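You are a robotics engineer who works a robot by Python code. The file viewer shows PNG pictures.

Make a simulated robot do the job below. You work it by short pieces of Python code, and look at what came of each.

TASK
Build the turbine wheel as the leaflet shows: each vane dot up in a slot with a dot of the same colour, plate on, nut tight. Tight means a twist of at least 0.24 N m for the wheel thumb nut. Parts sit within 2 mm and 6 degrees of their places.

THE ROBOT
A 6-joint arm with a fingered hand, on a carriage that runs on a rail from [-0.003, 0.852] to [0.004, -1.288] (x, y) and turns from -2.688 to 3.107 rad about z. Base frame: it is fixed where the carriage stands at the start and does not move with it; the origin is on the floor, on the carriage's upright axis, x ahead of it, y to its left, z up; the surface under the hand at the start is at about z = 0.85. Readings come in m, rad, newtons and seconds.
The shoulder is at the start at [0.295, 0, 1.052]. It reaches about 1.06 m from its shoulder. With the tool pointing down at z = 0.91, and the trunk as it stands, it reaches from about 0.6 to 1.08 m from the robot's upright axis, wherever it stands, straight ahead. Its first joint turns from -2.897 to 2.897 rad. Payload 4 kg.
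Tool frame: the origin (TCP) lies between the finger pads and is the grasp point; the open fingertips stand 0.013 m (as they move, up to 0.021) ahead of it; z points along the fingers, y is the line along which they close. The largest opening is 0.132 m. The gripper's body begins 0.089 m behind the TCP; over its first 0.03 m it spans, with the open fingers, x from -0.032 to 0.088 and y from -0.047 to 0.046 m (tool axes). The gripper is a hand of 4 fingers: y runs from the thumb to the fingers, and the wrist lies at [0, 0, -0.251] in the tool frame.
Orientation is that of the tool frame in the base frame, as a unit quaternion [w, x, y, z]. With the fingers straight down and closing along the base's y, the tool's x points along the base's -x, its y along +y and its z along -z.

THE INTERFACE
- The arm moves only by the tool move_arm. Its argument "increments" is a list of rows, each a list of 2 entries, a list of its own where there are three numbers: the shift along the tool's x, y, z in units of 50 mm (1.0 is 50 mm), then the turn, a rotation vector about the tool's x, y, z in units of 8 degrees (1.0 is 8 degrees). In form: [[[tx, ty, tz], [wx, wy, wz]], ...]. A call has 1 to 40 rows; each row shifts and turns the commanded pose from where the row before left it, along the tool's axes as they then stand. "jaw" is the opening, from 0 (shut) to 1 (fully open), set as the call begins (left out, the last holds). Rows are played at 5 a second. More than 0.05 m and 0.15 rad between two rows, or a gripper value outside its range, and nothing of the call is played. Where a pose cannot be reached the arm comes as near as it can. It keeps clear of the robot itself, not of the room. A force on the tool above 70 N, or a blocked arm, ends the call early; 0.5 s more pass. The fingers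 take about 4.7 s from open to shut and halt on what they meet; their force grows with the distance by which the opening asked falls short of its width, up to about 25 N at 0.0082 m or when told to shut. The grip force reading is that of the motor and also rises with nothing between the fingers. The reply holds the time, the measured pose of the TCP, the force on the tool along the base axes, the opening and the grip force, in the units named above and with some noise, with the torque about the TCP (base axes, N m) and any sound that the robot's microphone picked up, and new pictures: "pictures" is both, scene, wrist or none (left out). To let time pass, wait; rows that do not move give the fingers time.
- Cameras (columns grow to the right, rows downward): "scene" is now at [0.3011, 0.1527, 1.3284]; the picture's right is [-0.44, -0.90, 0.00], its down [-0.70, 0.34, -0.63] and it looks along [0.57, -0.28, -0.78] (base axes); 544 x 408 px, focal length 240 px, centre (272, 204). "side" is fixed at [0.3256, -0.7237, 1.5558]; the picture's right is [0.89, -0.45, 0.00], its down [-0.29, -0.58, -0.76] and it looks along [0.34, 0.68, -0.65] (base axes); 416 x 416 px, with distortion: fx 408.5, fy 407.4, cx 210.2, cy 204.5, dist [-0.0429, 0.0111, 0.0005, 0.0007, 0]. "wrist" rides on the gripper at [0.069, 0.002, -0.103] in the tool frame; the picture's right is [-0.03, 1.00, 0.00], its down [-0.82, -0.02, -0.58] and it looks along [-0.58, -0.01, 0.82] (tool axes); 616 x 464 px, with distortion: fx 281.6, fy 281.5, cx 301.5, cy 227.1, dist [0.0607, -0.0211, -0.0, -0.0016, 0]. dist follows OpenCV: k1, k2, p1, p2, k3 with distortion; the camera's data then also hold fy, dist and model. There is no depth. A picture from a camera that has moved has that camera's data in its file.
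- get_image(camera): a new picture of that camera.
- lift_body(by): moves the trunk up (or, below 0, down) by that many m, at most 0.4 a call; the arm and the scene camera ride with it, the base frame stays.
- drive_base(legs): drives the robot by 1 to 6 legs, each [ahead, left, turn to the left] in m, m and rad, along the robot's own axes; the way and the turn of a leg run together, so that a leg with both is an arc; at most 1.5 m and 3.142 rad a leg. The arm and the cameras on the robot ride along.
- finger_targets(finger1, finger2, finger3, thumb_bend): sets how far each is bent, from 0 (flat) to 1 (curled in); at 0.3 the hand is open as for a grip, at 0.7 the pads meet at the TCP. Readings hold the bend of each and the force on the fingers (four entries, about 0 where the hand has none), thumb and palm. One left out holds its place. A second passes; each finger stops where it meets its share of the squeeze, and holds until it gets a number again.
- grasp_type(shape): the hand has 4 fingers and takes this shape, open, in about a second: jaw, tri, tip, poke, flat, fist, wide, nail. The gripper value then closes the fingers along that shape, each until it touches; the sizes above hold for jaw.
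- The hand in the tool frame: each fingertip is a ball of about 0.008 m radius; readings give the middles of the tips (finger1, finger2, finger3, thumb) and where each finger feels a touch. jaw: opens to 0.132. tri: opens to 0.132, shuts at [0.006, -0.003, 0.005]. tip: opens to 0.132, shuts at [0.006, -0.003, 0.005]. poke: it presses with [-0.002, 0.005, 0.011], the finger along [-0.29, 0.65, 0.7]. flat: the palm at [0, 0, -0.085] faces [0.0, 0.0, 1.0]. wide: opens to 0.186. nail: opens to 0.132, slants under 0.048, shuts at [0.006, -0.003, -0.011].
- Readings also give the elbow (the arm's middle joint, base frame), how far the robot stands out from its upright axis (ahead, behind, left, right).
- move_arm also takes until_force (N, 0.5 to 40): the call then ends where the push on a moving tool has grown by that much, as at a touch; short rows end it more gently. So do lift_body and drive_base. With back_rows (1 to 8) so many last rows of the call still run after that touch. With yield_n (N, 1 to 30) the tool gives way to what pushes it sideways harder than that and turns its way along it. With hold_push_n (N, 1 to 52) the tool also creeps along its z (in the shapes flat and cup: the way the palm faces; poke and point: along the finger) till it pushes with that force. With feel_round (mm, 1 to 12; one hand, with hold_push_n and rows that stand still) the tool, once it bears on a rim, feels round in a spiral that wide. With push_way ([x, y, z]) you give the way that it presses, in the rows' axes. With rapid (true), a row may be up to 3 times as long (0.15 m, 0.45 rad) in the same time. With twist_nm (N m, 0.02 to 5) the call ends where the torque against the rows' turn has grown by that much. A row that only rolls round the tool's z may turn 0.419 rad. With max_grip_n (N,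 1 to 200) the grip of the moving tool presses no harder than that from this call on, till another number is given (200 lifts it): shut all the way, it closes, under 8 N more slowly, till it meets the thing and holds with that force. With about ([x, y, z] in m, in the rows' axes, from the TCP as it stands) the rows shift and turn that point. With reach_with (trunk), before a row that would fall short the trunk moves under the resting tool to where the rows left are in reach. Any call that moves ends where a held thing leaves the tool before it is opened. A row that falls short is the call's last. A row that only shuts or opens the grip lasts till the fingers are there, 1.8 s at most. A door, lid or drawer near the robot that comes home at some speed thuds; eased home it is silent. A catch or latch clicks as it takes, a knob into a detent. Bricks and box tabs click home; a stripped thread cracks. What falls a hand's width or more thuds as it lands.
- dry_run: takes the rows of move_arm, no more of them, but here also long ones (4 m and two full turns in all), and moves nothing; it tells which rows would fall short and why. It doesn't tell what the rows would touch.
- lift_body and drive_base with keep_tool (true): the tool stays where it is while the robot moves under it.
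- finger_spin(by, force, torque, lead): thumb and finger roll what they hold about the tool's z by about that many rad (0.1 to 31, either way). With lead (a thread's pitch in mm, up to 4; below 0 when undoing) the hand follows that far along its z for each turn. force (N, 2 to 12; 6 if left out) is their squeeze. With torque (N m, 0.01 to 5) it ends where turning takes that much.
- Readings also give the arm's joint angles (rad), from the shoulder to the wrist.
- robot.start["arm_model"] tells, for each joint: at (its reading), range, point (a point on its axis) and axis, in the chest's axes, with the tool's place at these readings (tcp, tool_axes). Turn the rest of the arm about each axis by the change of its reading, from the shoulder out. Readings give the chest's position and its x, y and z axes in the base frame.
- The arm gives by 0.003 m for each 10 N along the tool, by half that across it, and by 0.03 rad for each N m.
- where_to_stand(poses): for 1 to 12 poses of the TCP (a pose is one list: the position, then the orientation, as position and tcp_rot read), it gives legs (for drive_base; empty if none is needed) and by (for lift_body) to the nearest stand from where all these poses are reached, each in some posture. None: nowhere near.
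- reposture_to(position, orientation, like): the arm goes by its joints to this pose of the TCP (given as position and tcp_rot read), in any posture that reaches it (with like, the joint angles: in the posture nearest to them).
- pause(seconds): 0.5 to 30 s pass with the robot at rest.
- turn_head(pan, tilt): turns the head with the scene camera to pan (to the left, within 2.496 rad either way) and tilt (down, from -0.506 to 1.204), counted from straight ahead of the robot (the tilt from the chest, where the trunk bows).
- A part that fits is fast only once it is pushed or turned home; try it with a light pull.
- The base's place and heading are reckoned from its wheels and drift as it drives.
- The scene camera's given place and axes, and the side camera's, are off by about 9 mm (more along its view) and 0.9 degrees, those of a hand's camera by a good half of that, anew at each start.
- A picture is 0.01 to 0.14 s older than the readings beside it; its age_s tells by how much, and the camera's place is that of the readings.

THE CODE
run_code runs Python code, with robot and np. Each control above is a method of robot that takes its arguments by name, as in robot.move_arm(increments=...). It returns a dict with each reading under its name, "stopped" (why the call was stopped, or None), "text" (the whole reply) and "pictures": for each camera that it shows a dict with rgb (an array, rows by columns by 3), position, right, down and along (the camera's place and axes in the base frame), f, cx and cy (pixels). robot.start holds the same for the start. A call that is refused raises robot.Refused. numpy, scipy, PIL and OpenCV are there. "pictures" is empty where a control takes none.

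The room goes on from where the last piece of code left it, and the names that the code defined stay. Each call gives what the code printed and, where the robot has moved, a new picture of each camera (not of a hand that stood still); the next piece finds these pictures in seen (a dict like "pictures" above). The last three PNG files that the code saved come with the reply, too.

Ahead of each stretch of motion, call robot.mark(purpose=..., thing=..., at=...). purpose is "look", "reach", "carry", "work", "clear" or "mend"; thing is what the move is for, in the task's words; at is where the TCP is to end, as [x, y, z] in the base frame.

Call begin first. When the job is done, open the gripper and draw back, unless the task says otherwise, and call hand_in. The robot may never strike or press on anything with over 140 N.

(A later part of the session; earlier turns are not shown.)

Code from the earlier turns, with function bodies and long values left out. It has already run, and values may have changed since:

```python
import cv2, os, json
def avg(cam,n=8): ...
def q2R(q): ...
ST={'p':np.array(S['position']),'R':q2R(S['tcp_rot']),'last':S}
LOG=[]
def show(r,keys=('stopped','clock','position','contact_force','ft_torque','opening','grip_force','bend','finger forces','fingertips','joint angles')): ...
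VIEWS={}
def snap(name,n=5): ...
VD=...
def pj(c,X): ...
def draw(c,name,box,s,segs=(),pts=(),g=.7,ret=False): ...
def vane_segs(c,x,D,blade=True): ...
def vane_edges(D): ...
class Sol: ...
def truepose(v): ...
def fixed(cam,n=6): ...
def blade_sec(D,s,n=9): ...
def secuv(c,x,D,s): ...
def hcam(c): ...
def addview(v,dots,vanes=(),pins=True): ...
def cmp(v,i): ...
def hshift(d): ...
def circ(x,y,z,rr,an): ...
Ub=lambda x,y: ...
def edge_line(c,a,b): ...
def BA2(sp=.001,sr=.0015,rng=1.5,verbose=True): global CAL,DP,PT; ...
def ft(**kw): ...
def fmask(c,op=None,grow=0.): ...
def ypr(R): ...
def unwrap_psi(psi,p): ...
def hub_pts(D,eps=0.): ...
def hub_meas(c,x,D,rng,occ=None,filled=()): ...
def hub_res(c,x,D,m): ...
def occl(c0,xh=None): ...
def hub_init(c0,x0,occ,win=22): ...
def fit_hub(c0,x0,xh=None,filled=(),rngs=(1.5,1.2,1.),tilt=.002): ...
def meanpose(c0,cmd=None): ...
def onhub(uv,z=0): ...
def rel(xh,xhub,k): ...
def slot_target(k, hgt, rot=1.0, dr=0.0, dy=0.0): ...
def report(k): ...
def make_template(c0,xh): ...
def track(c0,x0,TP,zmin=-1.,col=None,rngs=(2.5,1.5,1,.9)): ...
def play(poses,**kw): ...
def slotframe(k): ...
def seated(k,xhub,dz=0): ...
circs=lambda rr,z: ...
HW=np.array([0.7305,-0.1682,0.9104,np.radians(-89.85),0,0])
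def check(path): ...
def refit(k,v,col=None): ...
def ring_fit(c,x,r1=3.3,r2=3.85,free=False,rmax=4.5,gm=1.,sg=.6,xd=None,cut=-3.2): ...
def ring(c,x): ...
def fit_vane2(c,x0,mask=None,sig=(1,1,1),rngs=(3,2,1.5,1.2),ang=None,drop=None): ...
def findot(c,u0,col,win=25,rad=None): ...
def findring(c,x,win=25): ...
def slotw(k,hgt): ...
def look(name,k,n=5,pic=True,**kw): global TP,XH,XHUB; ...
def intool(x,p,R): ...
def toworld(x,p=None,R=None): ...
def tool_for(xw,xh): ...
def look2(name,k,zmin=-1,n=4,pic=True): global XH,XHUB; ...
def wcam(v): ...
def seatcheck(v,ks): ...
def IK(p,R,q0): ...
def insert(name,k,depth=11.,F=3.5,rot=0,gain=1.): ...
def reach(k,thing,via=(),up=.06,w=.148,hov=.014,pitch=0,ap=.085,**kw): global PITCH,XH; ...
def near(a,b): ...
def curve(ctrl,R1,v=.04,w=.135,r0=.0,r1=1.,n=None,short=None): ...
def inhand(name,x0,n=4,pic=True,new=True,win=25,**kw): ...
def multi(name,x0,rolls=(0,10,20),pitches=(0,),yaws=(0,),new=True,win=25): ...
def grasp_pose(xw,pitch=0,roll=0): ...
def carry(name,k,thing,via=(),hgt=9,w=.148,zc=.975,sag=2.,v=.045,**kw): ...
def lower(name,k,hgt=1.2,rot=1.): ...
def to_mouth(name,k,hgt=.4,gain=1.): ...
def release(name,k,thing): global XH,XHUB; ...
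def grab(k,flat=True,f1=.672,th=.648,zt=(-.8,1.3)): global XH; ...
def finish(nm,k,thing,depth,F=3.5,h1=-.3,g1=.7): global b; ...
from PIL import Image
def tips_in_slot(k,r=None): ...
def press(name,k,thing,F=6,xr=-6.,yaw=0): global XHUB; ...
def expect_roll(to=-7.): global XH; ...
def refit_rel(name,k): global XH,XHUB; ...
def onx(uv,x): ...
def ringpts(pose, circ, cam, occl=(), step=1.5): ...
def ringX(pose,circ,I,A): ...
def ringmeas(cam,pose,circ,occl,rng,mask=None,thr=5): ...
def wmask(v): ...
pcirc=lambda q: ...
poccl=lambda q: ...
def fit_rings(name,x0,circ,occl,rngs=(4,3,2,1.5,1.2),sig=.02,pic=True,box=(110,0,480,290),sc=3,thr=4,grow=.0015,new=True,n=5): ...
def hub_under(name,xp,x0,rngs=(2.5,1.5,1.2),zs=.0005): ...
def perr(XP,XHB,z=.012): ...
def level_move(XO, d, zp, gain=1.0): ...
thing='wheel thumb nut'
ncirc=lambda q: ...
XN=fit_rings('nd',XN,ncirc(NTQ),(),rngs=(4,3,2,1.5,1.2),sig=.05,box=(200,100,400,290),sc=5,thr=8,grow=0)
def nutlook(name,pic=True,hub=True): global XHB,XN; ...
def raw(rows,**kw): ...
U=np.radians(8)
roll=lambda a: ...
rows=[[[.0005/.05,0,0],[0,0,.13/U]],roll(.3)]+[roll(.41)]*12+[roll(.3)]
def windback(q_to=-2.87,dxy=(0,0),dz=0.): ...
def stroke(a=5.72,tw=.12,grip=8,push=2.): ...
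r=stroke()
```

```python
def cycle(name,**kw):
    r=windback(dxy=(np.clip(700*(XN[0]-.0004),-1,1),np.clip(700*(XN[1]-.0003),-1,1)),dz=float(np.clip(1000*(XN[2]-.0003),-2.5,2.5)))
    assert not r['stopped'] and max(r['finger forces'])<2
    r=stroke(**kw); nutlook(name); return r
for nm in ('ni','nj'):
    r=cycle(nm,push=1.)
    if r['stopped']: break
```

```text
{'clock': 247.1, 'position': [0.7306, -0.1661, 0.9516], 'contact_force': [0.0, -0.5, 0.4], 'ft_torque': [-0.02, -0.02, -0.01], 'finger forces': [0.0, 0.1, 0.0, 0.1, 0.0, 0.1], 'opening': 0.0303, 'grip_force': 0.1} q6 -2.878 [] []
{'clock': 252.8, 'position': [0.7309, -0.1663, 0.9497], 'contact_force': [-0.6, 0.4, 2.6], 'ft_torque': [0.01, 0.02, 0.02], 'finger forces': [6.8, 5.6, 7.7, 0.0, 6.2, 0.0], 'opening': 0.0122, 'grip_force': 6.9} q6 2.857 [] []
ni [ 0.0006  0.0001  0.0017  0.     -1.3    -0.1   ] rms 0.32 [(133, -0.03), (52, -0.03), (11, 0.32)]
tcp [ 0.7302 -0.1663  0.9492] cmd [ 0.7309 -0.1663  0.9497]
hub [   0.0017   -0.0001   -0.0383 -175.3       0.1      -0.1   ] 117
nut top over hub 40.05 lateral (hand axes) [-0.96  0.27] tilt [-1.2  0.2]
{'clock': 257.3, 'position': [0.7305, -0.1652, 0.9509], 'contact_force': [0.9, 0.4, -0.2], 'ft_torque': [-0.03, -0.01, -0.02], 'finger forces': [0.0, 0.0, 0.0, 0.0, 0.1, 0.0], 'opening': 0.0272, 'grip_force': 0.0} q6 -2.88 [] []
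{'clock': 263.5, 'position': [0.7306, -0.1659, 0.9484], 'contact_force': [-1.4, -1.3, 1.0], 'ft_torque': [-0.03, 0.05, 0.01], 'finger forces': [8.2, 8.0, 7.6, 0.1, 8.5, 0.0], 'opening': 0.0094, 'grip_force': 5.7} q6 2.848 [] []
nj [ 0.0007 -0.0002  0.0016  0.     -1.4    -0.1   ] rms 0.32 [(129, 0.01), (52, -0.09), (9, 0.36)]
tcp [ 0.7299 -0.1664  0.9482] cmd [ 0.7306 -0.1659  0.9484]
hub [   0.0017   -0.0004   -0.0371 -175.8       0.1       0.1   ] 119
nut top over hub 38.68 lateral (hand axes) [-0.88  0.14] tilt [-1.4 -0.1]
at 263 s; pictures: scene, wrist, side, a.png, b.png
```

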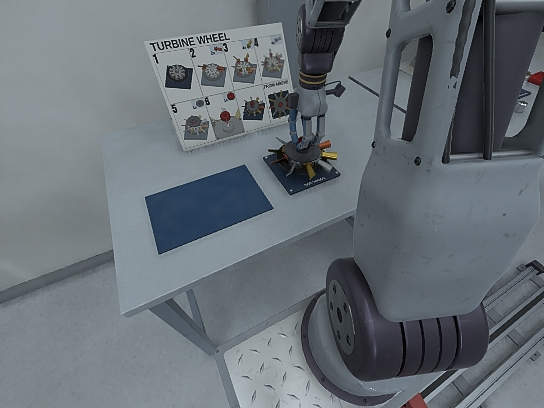

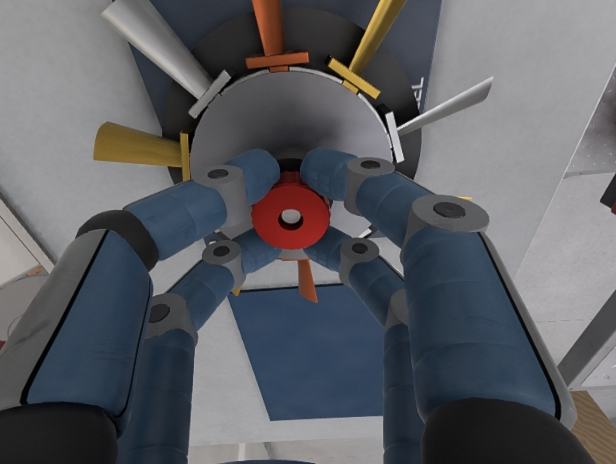

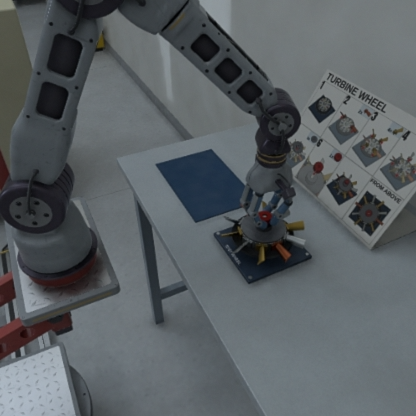

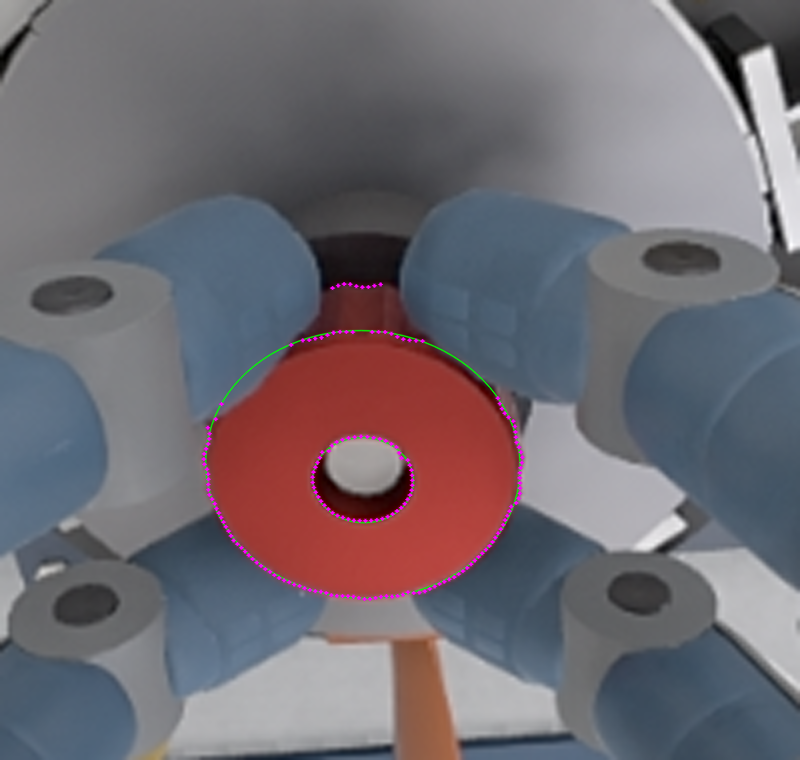

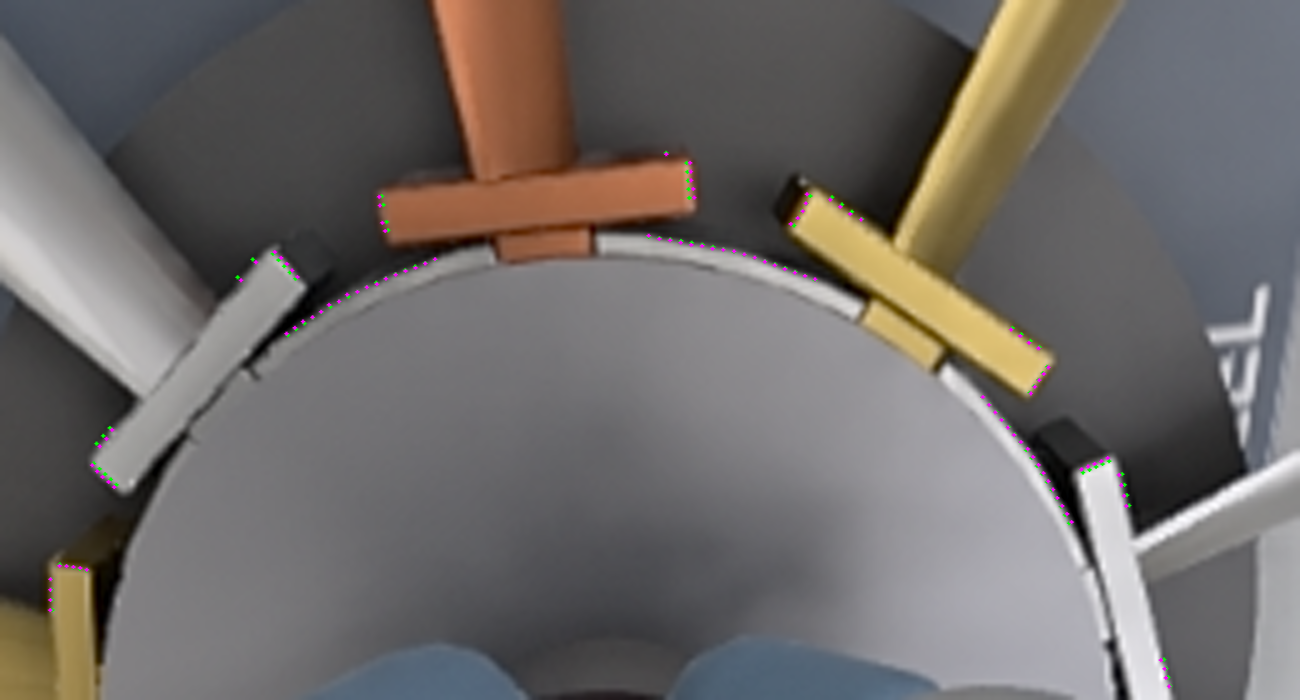

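```python
def stroke(a=5.72,tw=.12,grip=8,push=2.,w=.415):
    n=int(np.ceil(a/w)); return raw([roll(0)]+[roll(a/n)]*n,jaw=0,max_grip_n=grip,hold_push_n=push,twist_nm=tw)
r=cycle('nk',push=1.,w=.3,tw=.11)
```

```text
{'clock': 268.2, 'position': [0.7312, -0.1648, 0.948], 'contact_force': [-0.7, 0.5, -0.4], 'ft_torque': [-0.01, -0.04, 0.0], 'finger forces': [0.0, 0.1, 0.0, 0.1, 0.1, 0.0], 'opening': 0.0288, 'grip_force': 0.1} q6 -2.88 [] []
{'clock': 272.9, 'position': [0.7288, -0.168, 0.9469], 'contact_force': [-1.0, -2.4, 0.9], 'ft_torque': [0.0, 0.01, -0.11], 'finger forces': [9.5, 11.6, 5.6, 0.0, 10.2, 0.0], 'opening': 0.0125, 'grip_force': 8.2} q6 0.358 ['stopped in row 14: the torque grew by the amount asked; the commanded pose is now the measured one'] []
nk [-0.0009 -0.0002  0.0025  0.     -1.3    -0.1   ] rms 0.37 [(141, -0.02), (53, -0.17), (13, 0.42)]
tcp [ 0.7289 -0.1677  0.9461] cmd [ 0.7288 -0.168   0.9469]
hub [-0.0001 -0.0001 -0.036  41.6     0.      0.4   ] 102
nut top over hub 38.52 lateral (hand axes) [-1.04  0.12] tilt [-1.6  0.4]
at 273 s; pictures: scene, wrist, side, a.png, b.png
```

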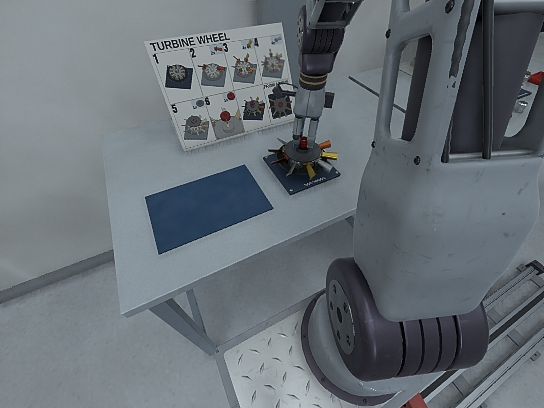

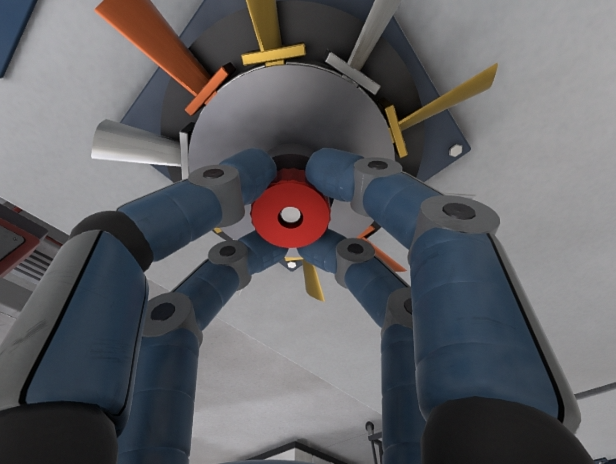

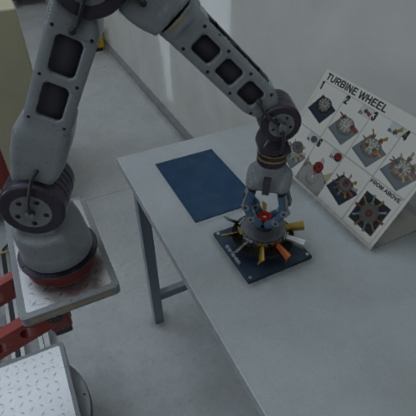

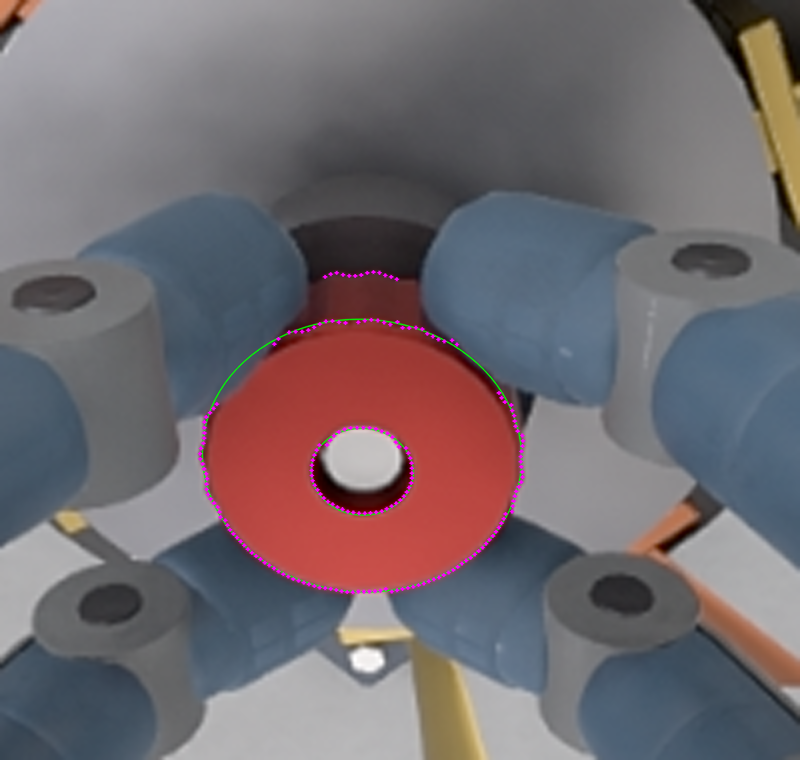

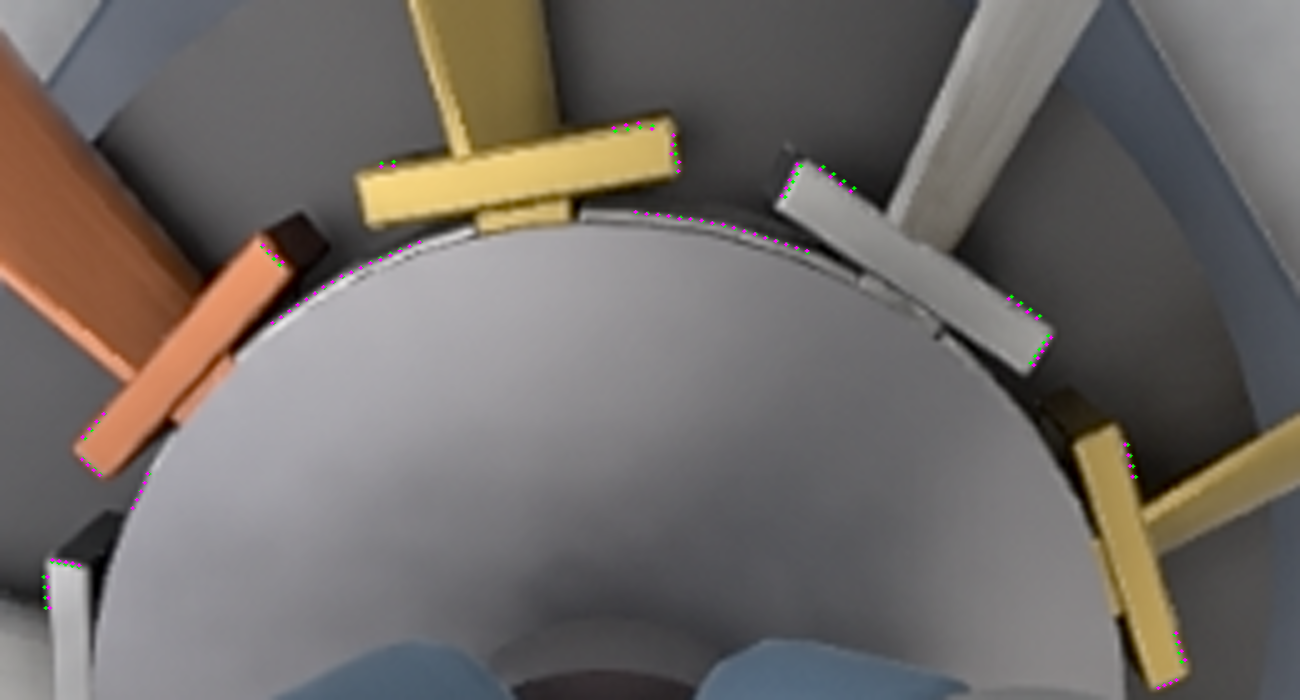

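```python
def torque(n=10):
    L=[robot.get_image(camera='wrist') for i in range(n)]
    if 'ft_torque' not in L[0]: print(L[0].keys()); return None
    T=np.array([l['ft_torque'] for l in L]); F=np.array([l['contact_force'] for l in L]); print('torque',T.mean(0).round(3),'sd',T.std(0).round(3),'force',F.mean(0).round(2)); return T.mean(0)[2]
torque()
r=raw([roll(0)]+[roll(.045)]*4+[roll(0)]*2,jaw=0,max_grip_n=14,twist_nm=.42); print(r['fingertips'],r['touch']); torque()
```

```text
dict_keys(['stopped', 'text', 'taken', 'pictures'])
{'clock': 275.2, 'position': [0.7286, -0.1677, 0.9465], 'contact_force': [-4.9, -4.1, 0.3], 'ft_torque': [0.02, -0.02, 0.31], 'finger forces': [23.3, 11.6, 24.1, 0.1, 16.7, 0.1], 'opening': 0.0117, 'grip_force': 13.5} q6 0.524 [] []
[[0.0179, 0.0125, 0.0044], [-0.0182, 0.0074, 0.0035], [-0.0182, -0.0075, 0.0032], [0.0187, -0.0129, 0.0048]] [[0.0162, 0.0096, 0.0045], [-0.0142, 0.0069, 0.0041], [-0.0136, -0.0059, 0.0034], [0.0146, -0.01, 0.0056]]
dict_keys(['stopped', 'text', 'taken', 'pictures'])
at 275 s; pictures: scene, wrist, side
```

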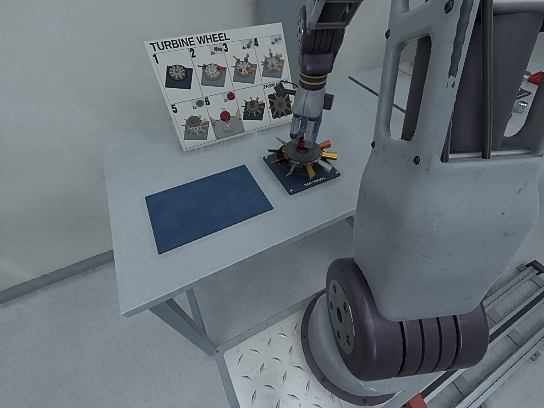

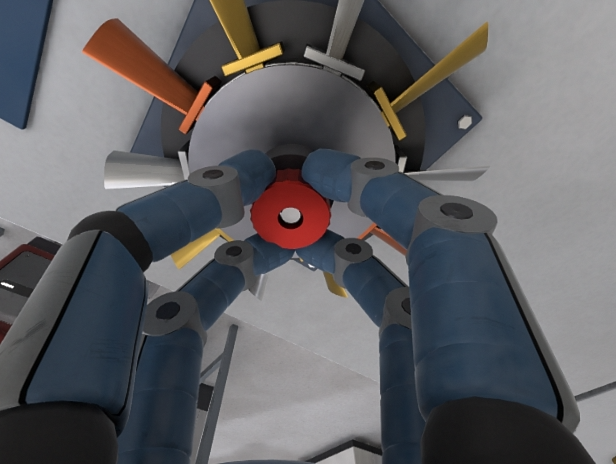

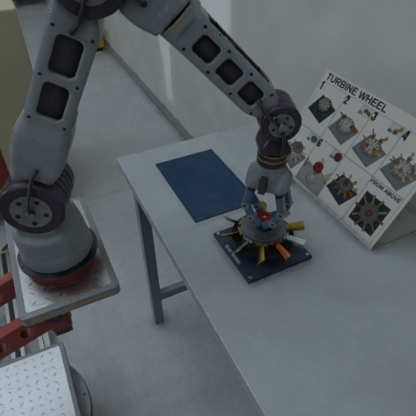

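```python
nutlook('nl')
for i in range(2):
    r=robot.pause(seconds=.5); print(r['ft_torque'],r['contact_force'],r['finger forces'],r['joint angles'][6],r['text'].split('\n')[-1])
# how far the ribs moved relative to the hand between the last two pictures
ims=[]
for v in ('nk','nl'):
    h=hcam(VIEWS[v]); ims.append(draw(h,'',(240,155,340,260),7,ret=True))
Image.fromarray(np.hstack(ims)).save('c.png')
```

```text
nl [-0.0008 -0.0001  0.0029  0.     -1.3     0.4   ] rms 0.37 [(135, -0.01), (53, -0.18), (11, 0.45)]
tcp [ 0.7288 -0.1672  0.9458] cmd [ 0.7286 -0.1677  0.9465]
hub [-0.0001  0.0001 -0.0354 51.3    -0.2     0.5   ] 108
nut top over hub 38.31 lateral (hand axes) [-0.89  0.03] tilt [-1.6  0.1]
[0.02, -0.02, 0.31] [-5.1, -2.5, 1.2] [23.3, 11.6, 24.0, 0.0, 16.6, 0.0] 0.524 head pan, tilt: [-0.457, 0.887]
[0.1, -0.01, 0.3] [-4.5, -1.8, 0.4] [23.3, 11.6, 24.0, 0.0, 16.8, 0.0] 0.524 head pan, tilt: [-0.457, 0.887]
at 276 s; pictures: scene, wrist, side, a.png, b.png, c.png
```

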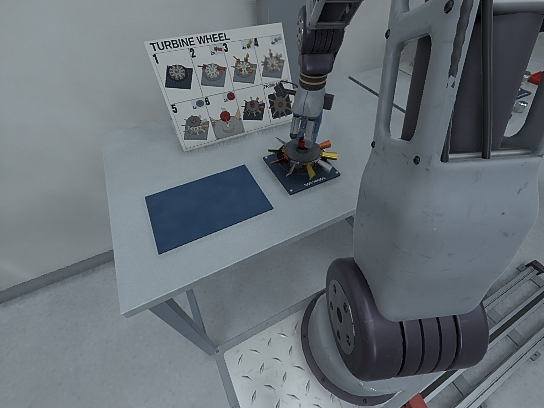

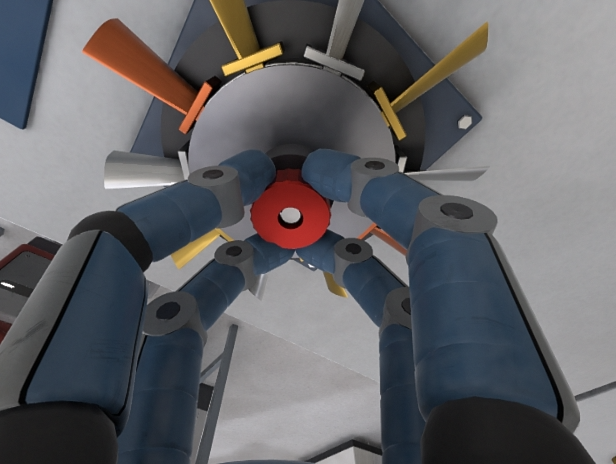

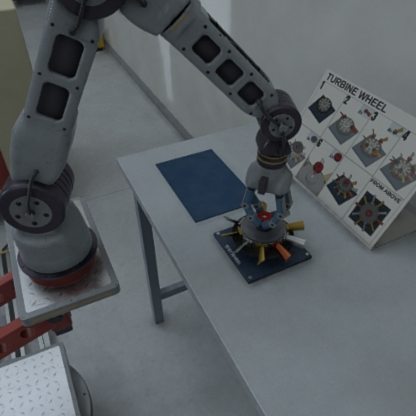

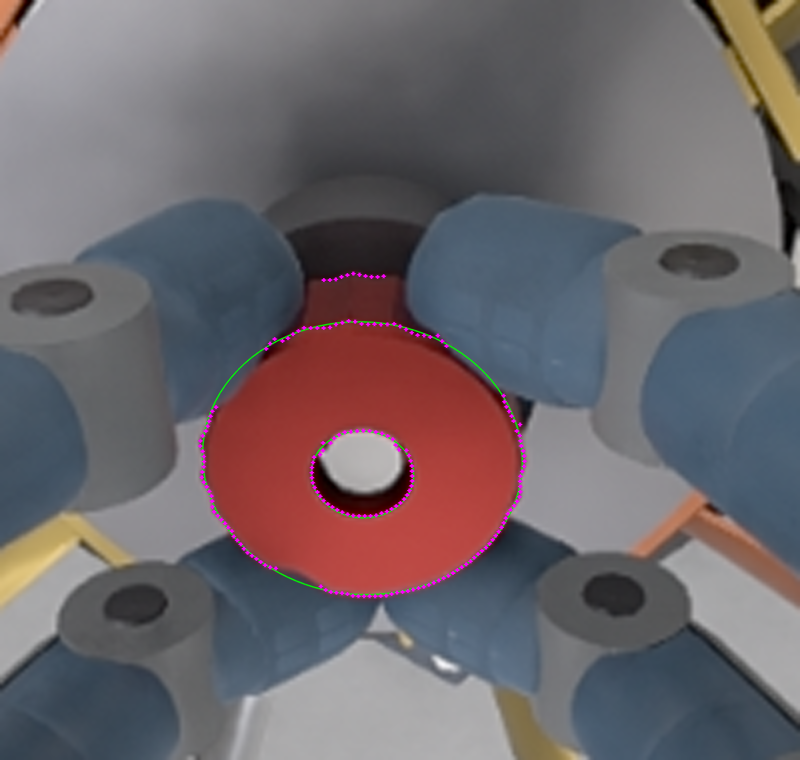

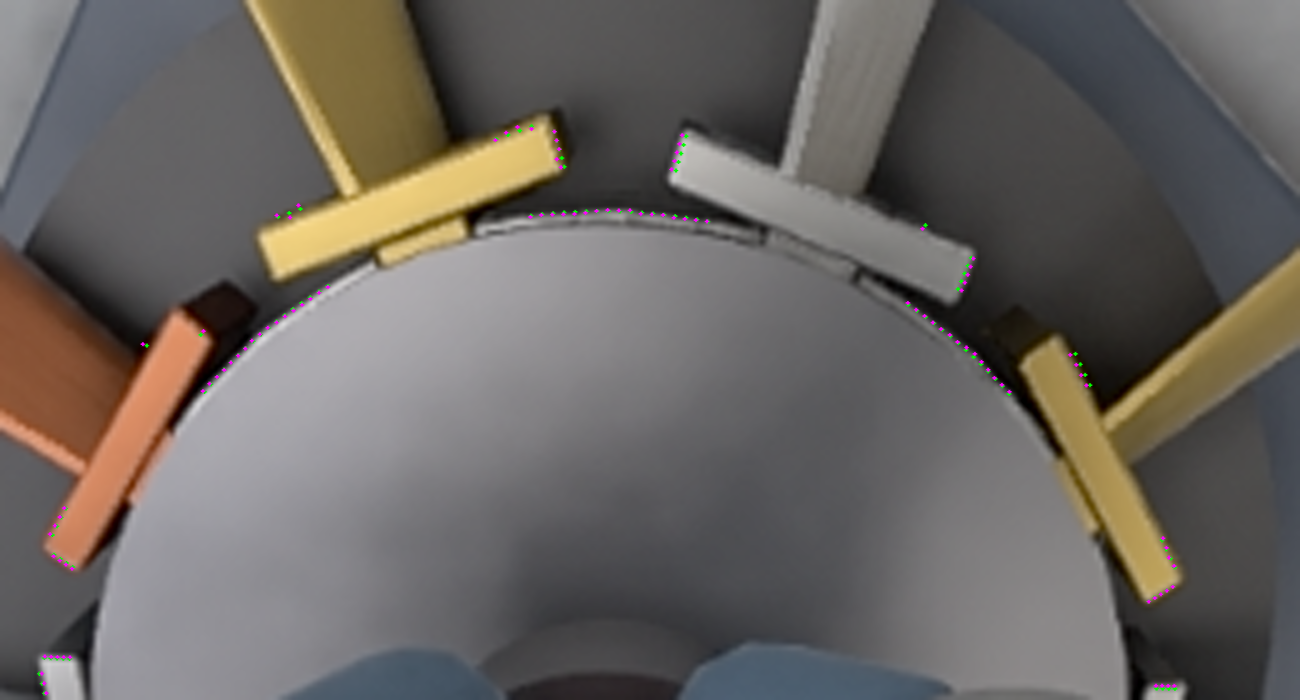

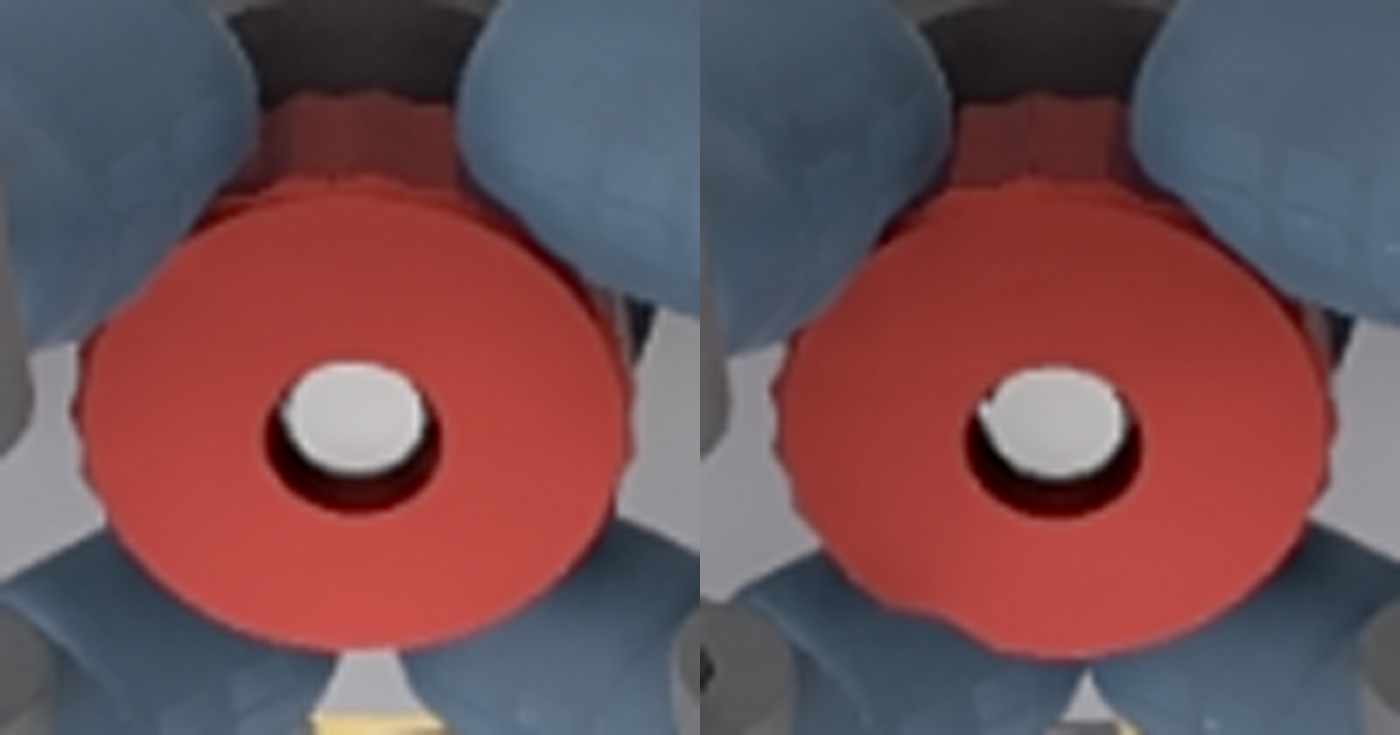

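```python
r=raw([roll(.018)]*2+[roll(0)]*2,twist_nm=.15); nutlook('nm',hub=False)
ims=[]
for v in ('nl','nm'):
    h=hcam(VIEWS[v]); ims.append(draw(h,'',(240,155,340,260),7,ret=True))
Image.fromarray(np.hstack(ims)).save('c.png')
print([ (l[2]['clock'],s) for l in LOG for s in l[2].get('text','').split('\n') if any(w in s.lower() for w in('sound','crack','thud','click','heard','microphone'))])
```

```text
{'clock': 277.6, 'position': [0.7284, -0.1675, 0.9465], 'contact_force': [-2.9, -3.4, 0.9], 'ft_torque': [0.03, -0.02, 0.35], 'finger forces': [25.2, 11.2, 24.7, 0.1, 16.6, 0.0], 'opening': 0.0117, 'grip_force': 14.1} q6 0.562 [] []
nm [-0.001   0.      0.0032  0.     -1.1     0.5   ] rms 0.37 [(134, -0.01), (53, -0.14), (11, 0.22)]
tcp [ 0.7288 -0.1671  0.9462] cmd [ 0.7284 -0.1675  0.9465]
[]
at 278 s; pictures: scene, wrist, side, a.png, c.png
```

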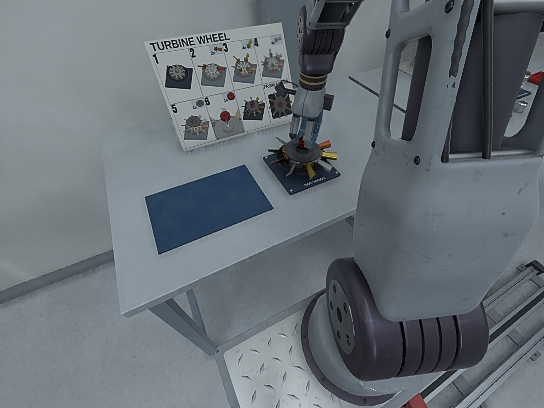

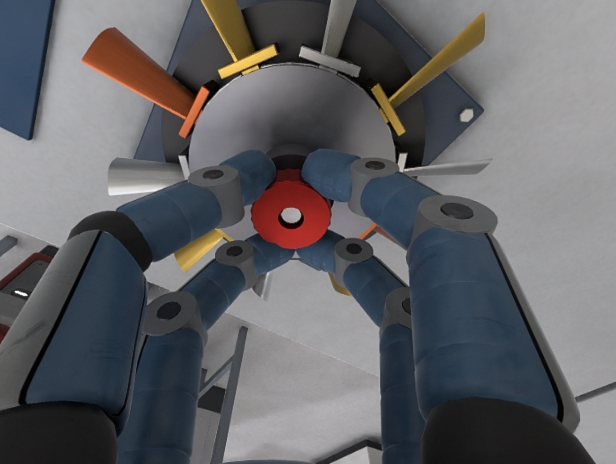

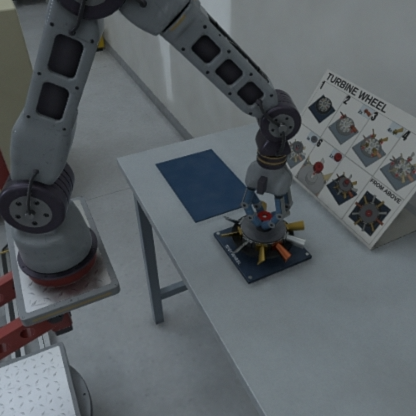

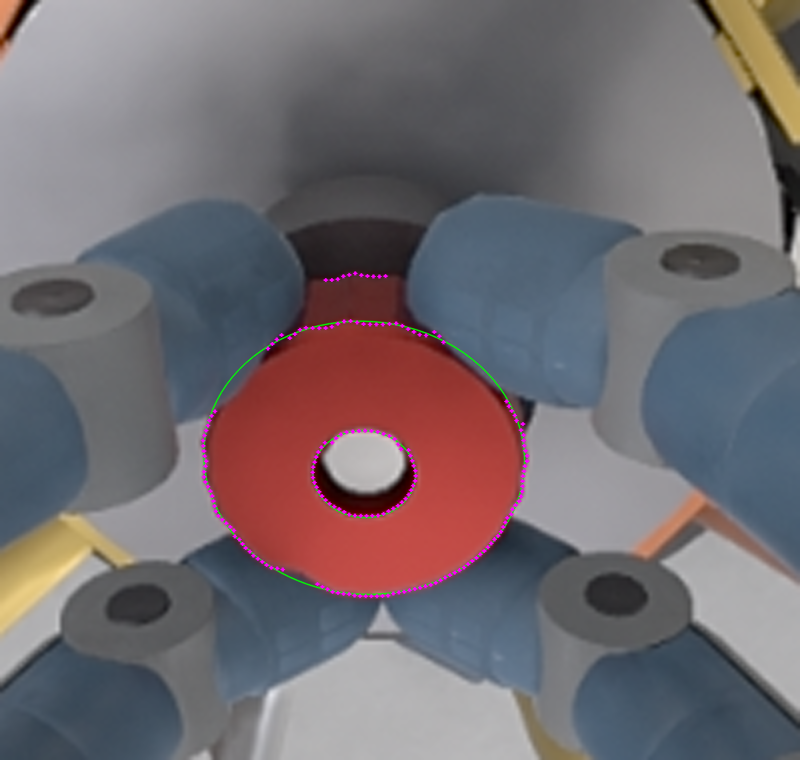

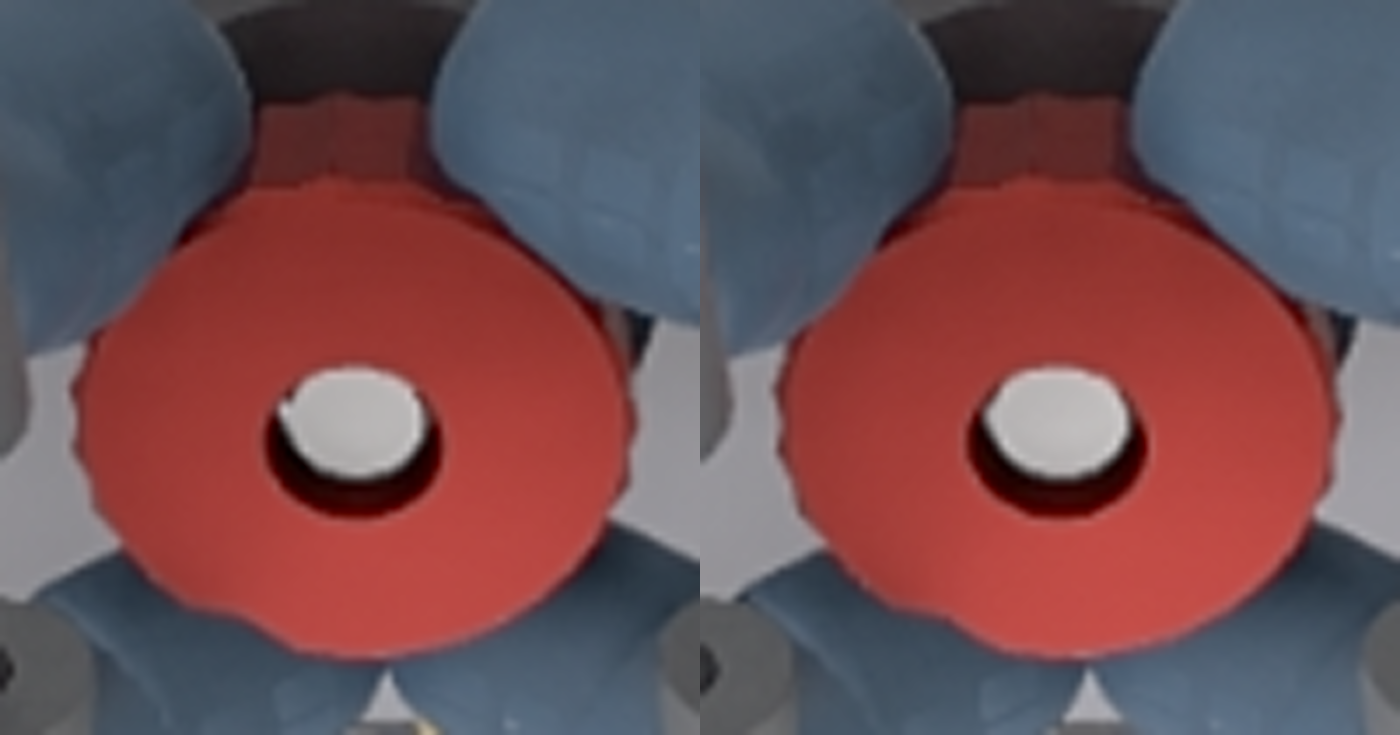

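```python
p=ST['p'].copy(); R_=ST['R']; robot.mark(purpose='clear',thing=thing,at=(p+[0,0,.14]).tolist())
r=play([(p,R_)],jaw=.3); show(r,('clock','contact_force','ft_torque','finger forces')); assert max(r['finger forces'])<2
r=play([(p+[0,0,z],R_) for z in(.012,.035,.065,.095,.122,.14)],jaw=.6); show(r,('clock','contact_force','ft_torque','finger forces','position','opening'))
c0=snap('end',8); c=wcam('end'); u=pj(c,HW[:3])[0]
segs=[]
for k in range(10): segs+=vane_segs(c,seated(k,HW),VD,False)[:0]
draw(c,'a.png',(u[0]-135,max(0,u[1]-125),u[0]+135,u[1]+110),4)
c=fixed('side',12); u=pj(c,np.r_[HW[:2],.915])[0]; draw(c,'b.png',(u[0]-55,u[1]-45,u[0]+55,u[1]+50),9)
c=fixed('scene',12); u=pj(c,np.r_[HW[:2],.915])[0]; draw(c,'c.png',(u[0]-50,u[1]-40,u[0]+50,u[1]+45),10)
```

```text
clock : 279.6
contact_force : [-0.3, 0.1, 0.5]
ft_torque : [-0.01, -0.01, 0.02]
finger forces : [0.0, 0.0, 0.0, 0.0, 0.1, 0.0]
psi -143.27 z axis [-0.0076  0.0038 -1.    ]
clock : 281.2
contact_force : [0.7, -0.2, 0.9]
ft_torque : [-0.02, -0.01, 0.0]
finger forces : [0.0, 0.0, 0.0, 0.0, 0.0, 0.0]
position : [0.7306, -0.1664, 1.0871]
opening : 0.0776
psi -143.75 z axis [-0.0069  0.0019 -1.    ]
at 281 s; pictures: scene, wrist, side, a.png, b.png, c.png
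```

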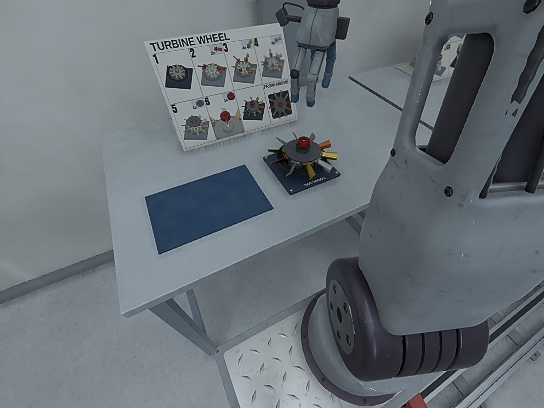

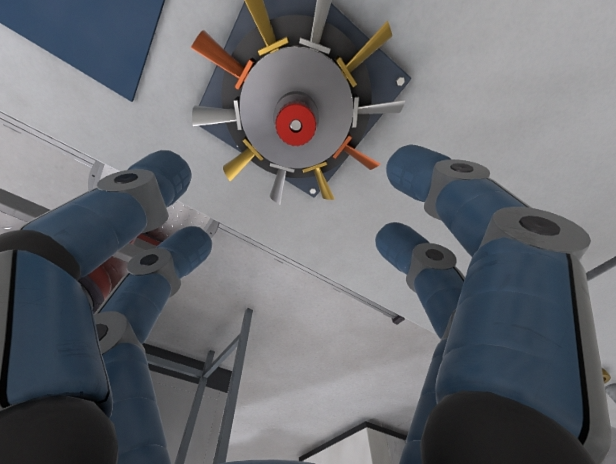

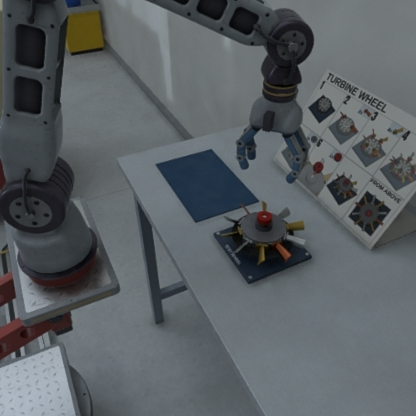

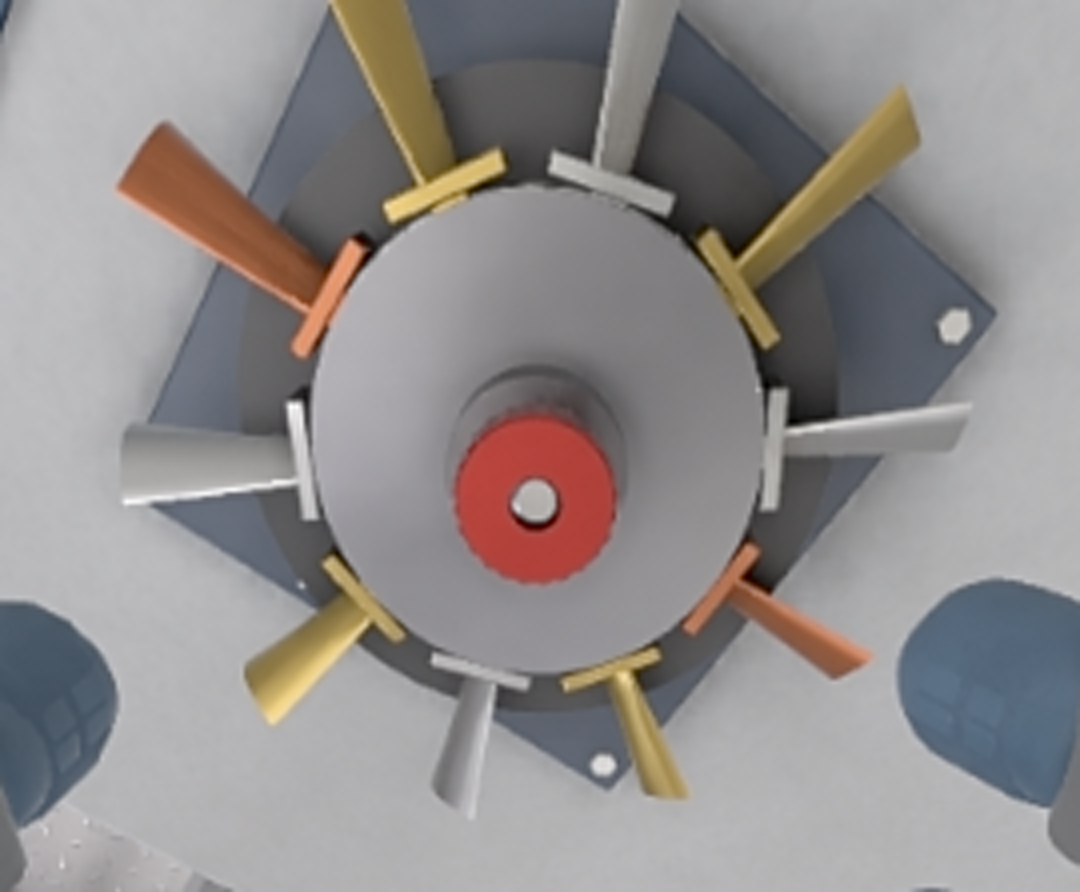

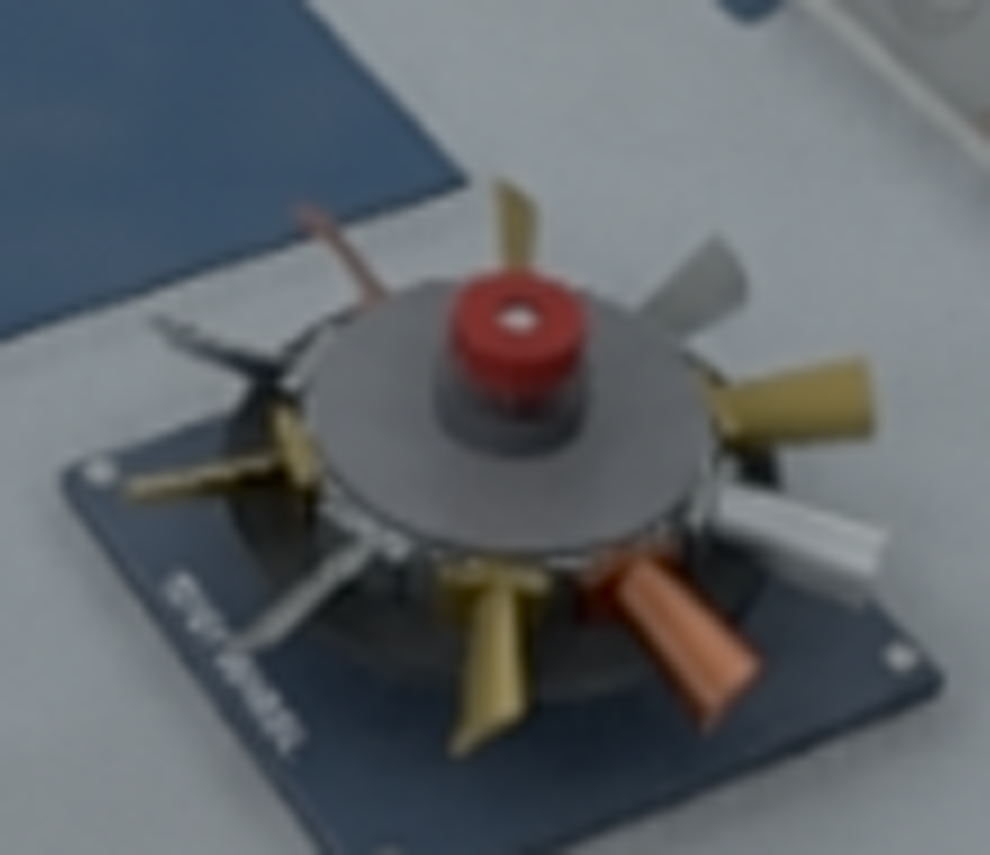

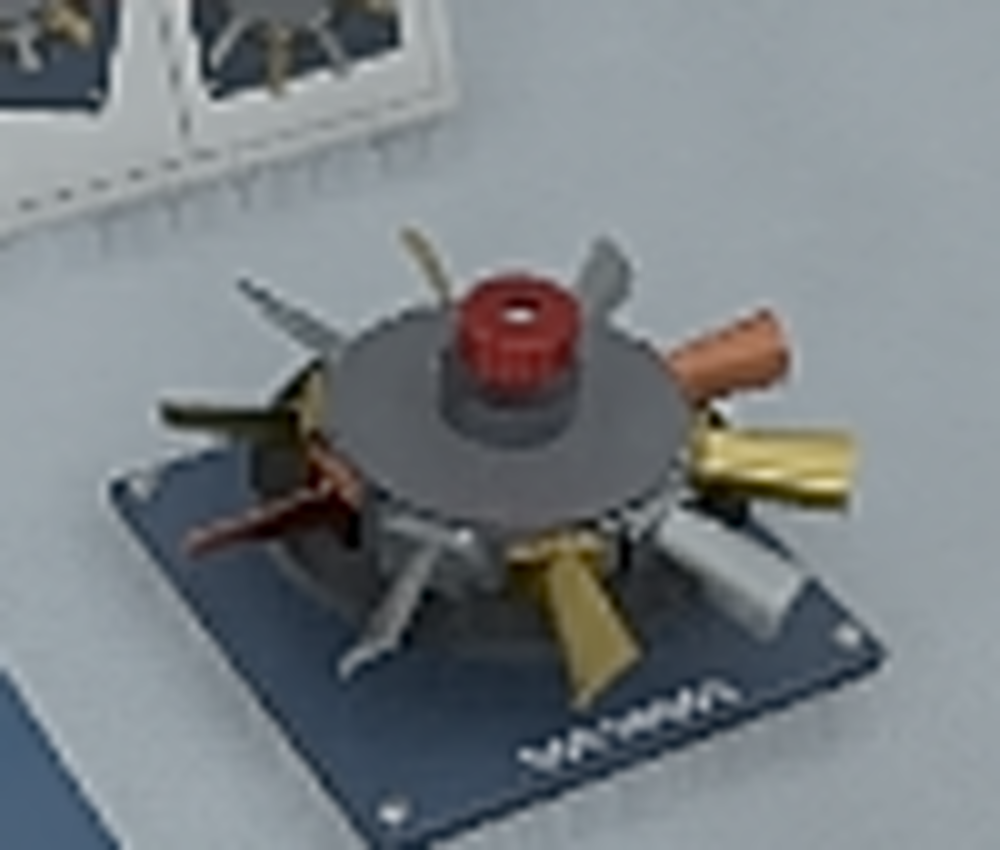

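```python
a=robot.start['pictures']['scene']['rgb']; b_=avg('scene',4)['rgb']
Image.fromarray(cv2.resize(np.hstack([a[10:330,90:400],b_[10:330,90:400]]),None,fx=2.6,fy=2.6,interpolation=cv2.INTER_CUBIC)).save('a.png')
```

```text
at 281 s; pictures: a.png
```

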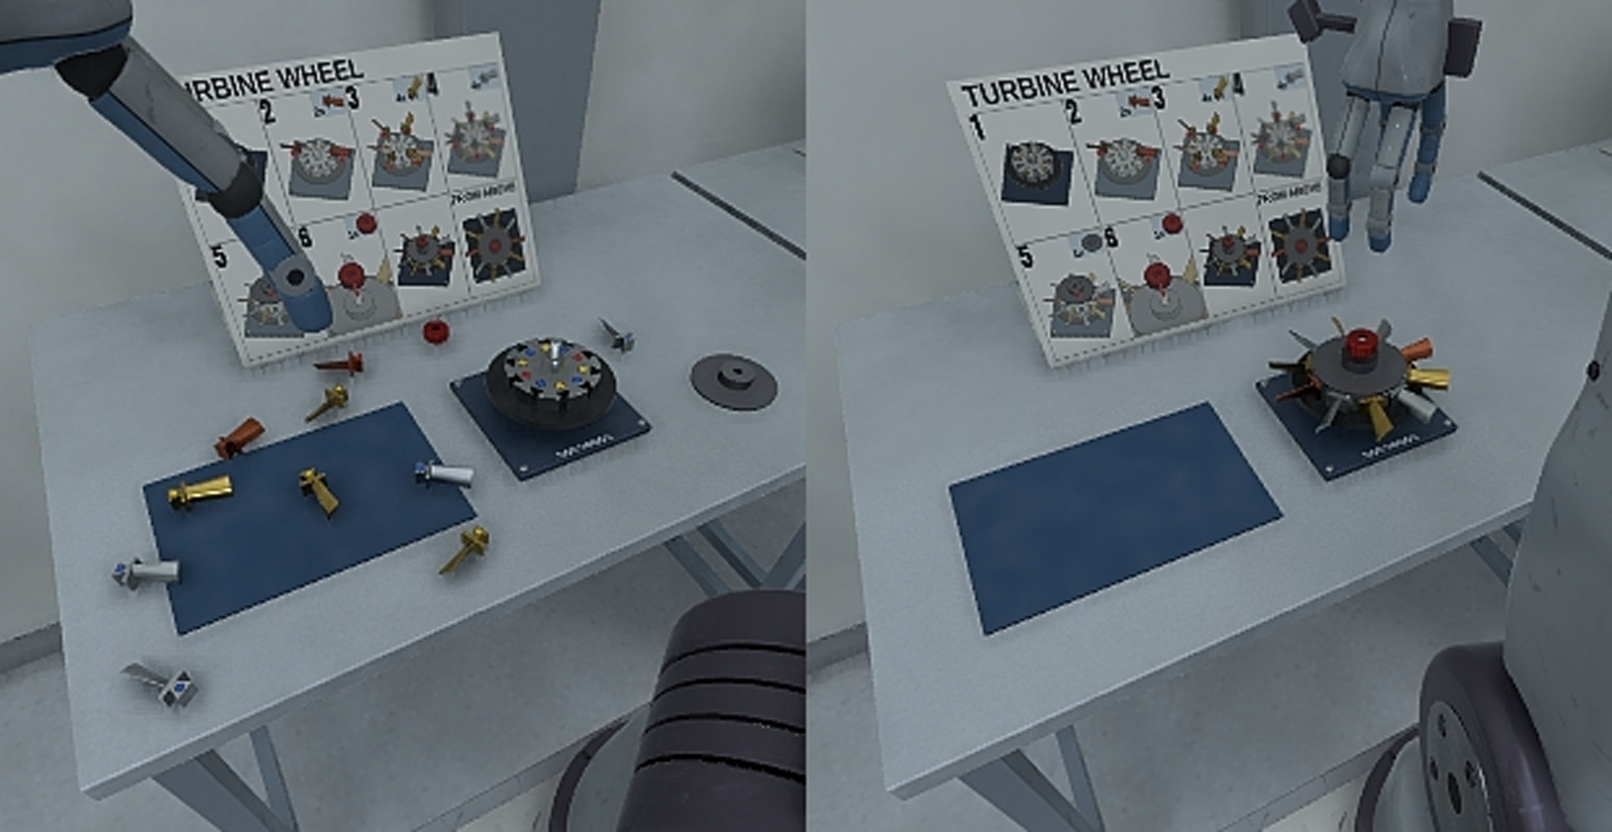

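Request:
hand_in()

```text
Handed in.
```

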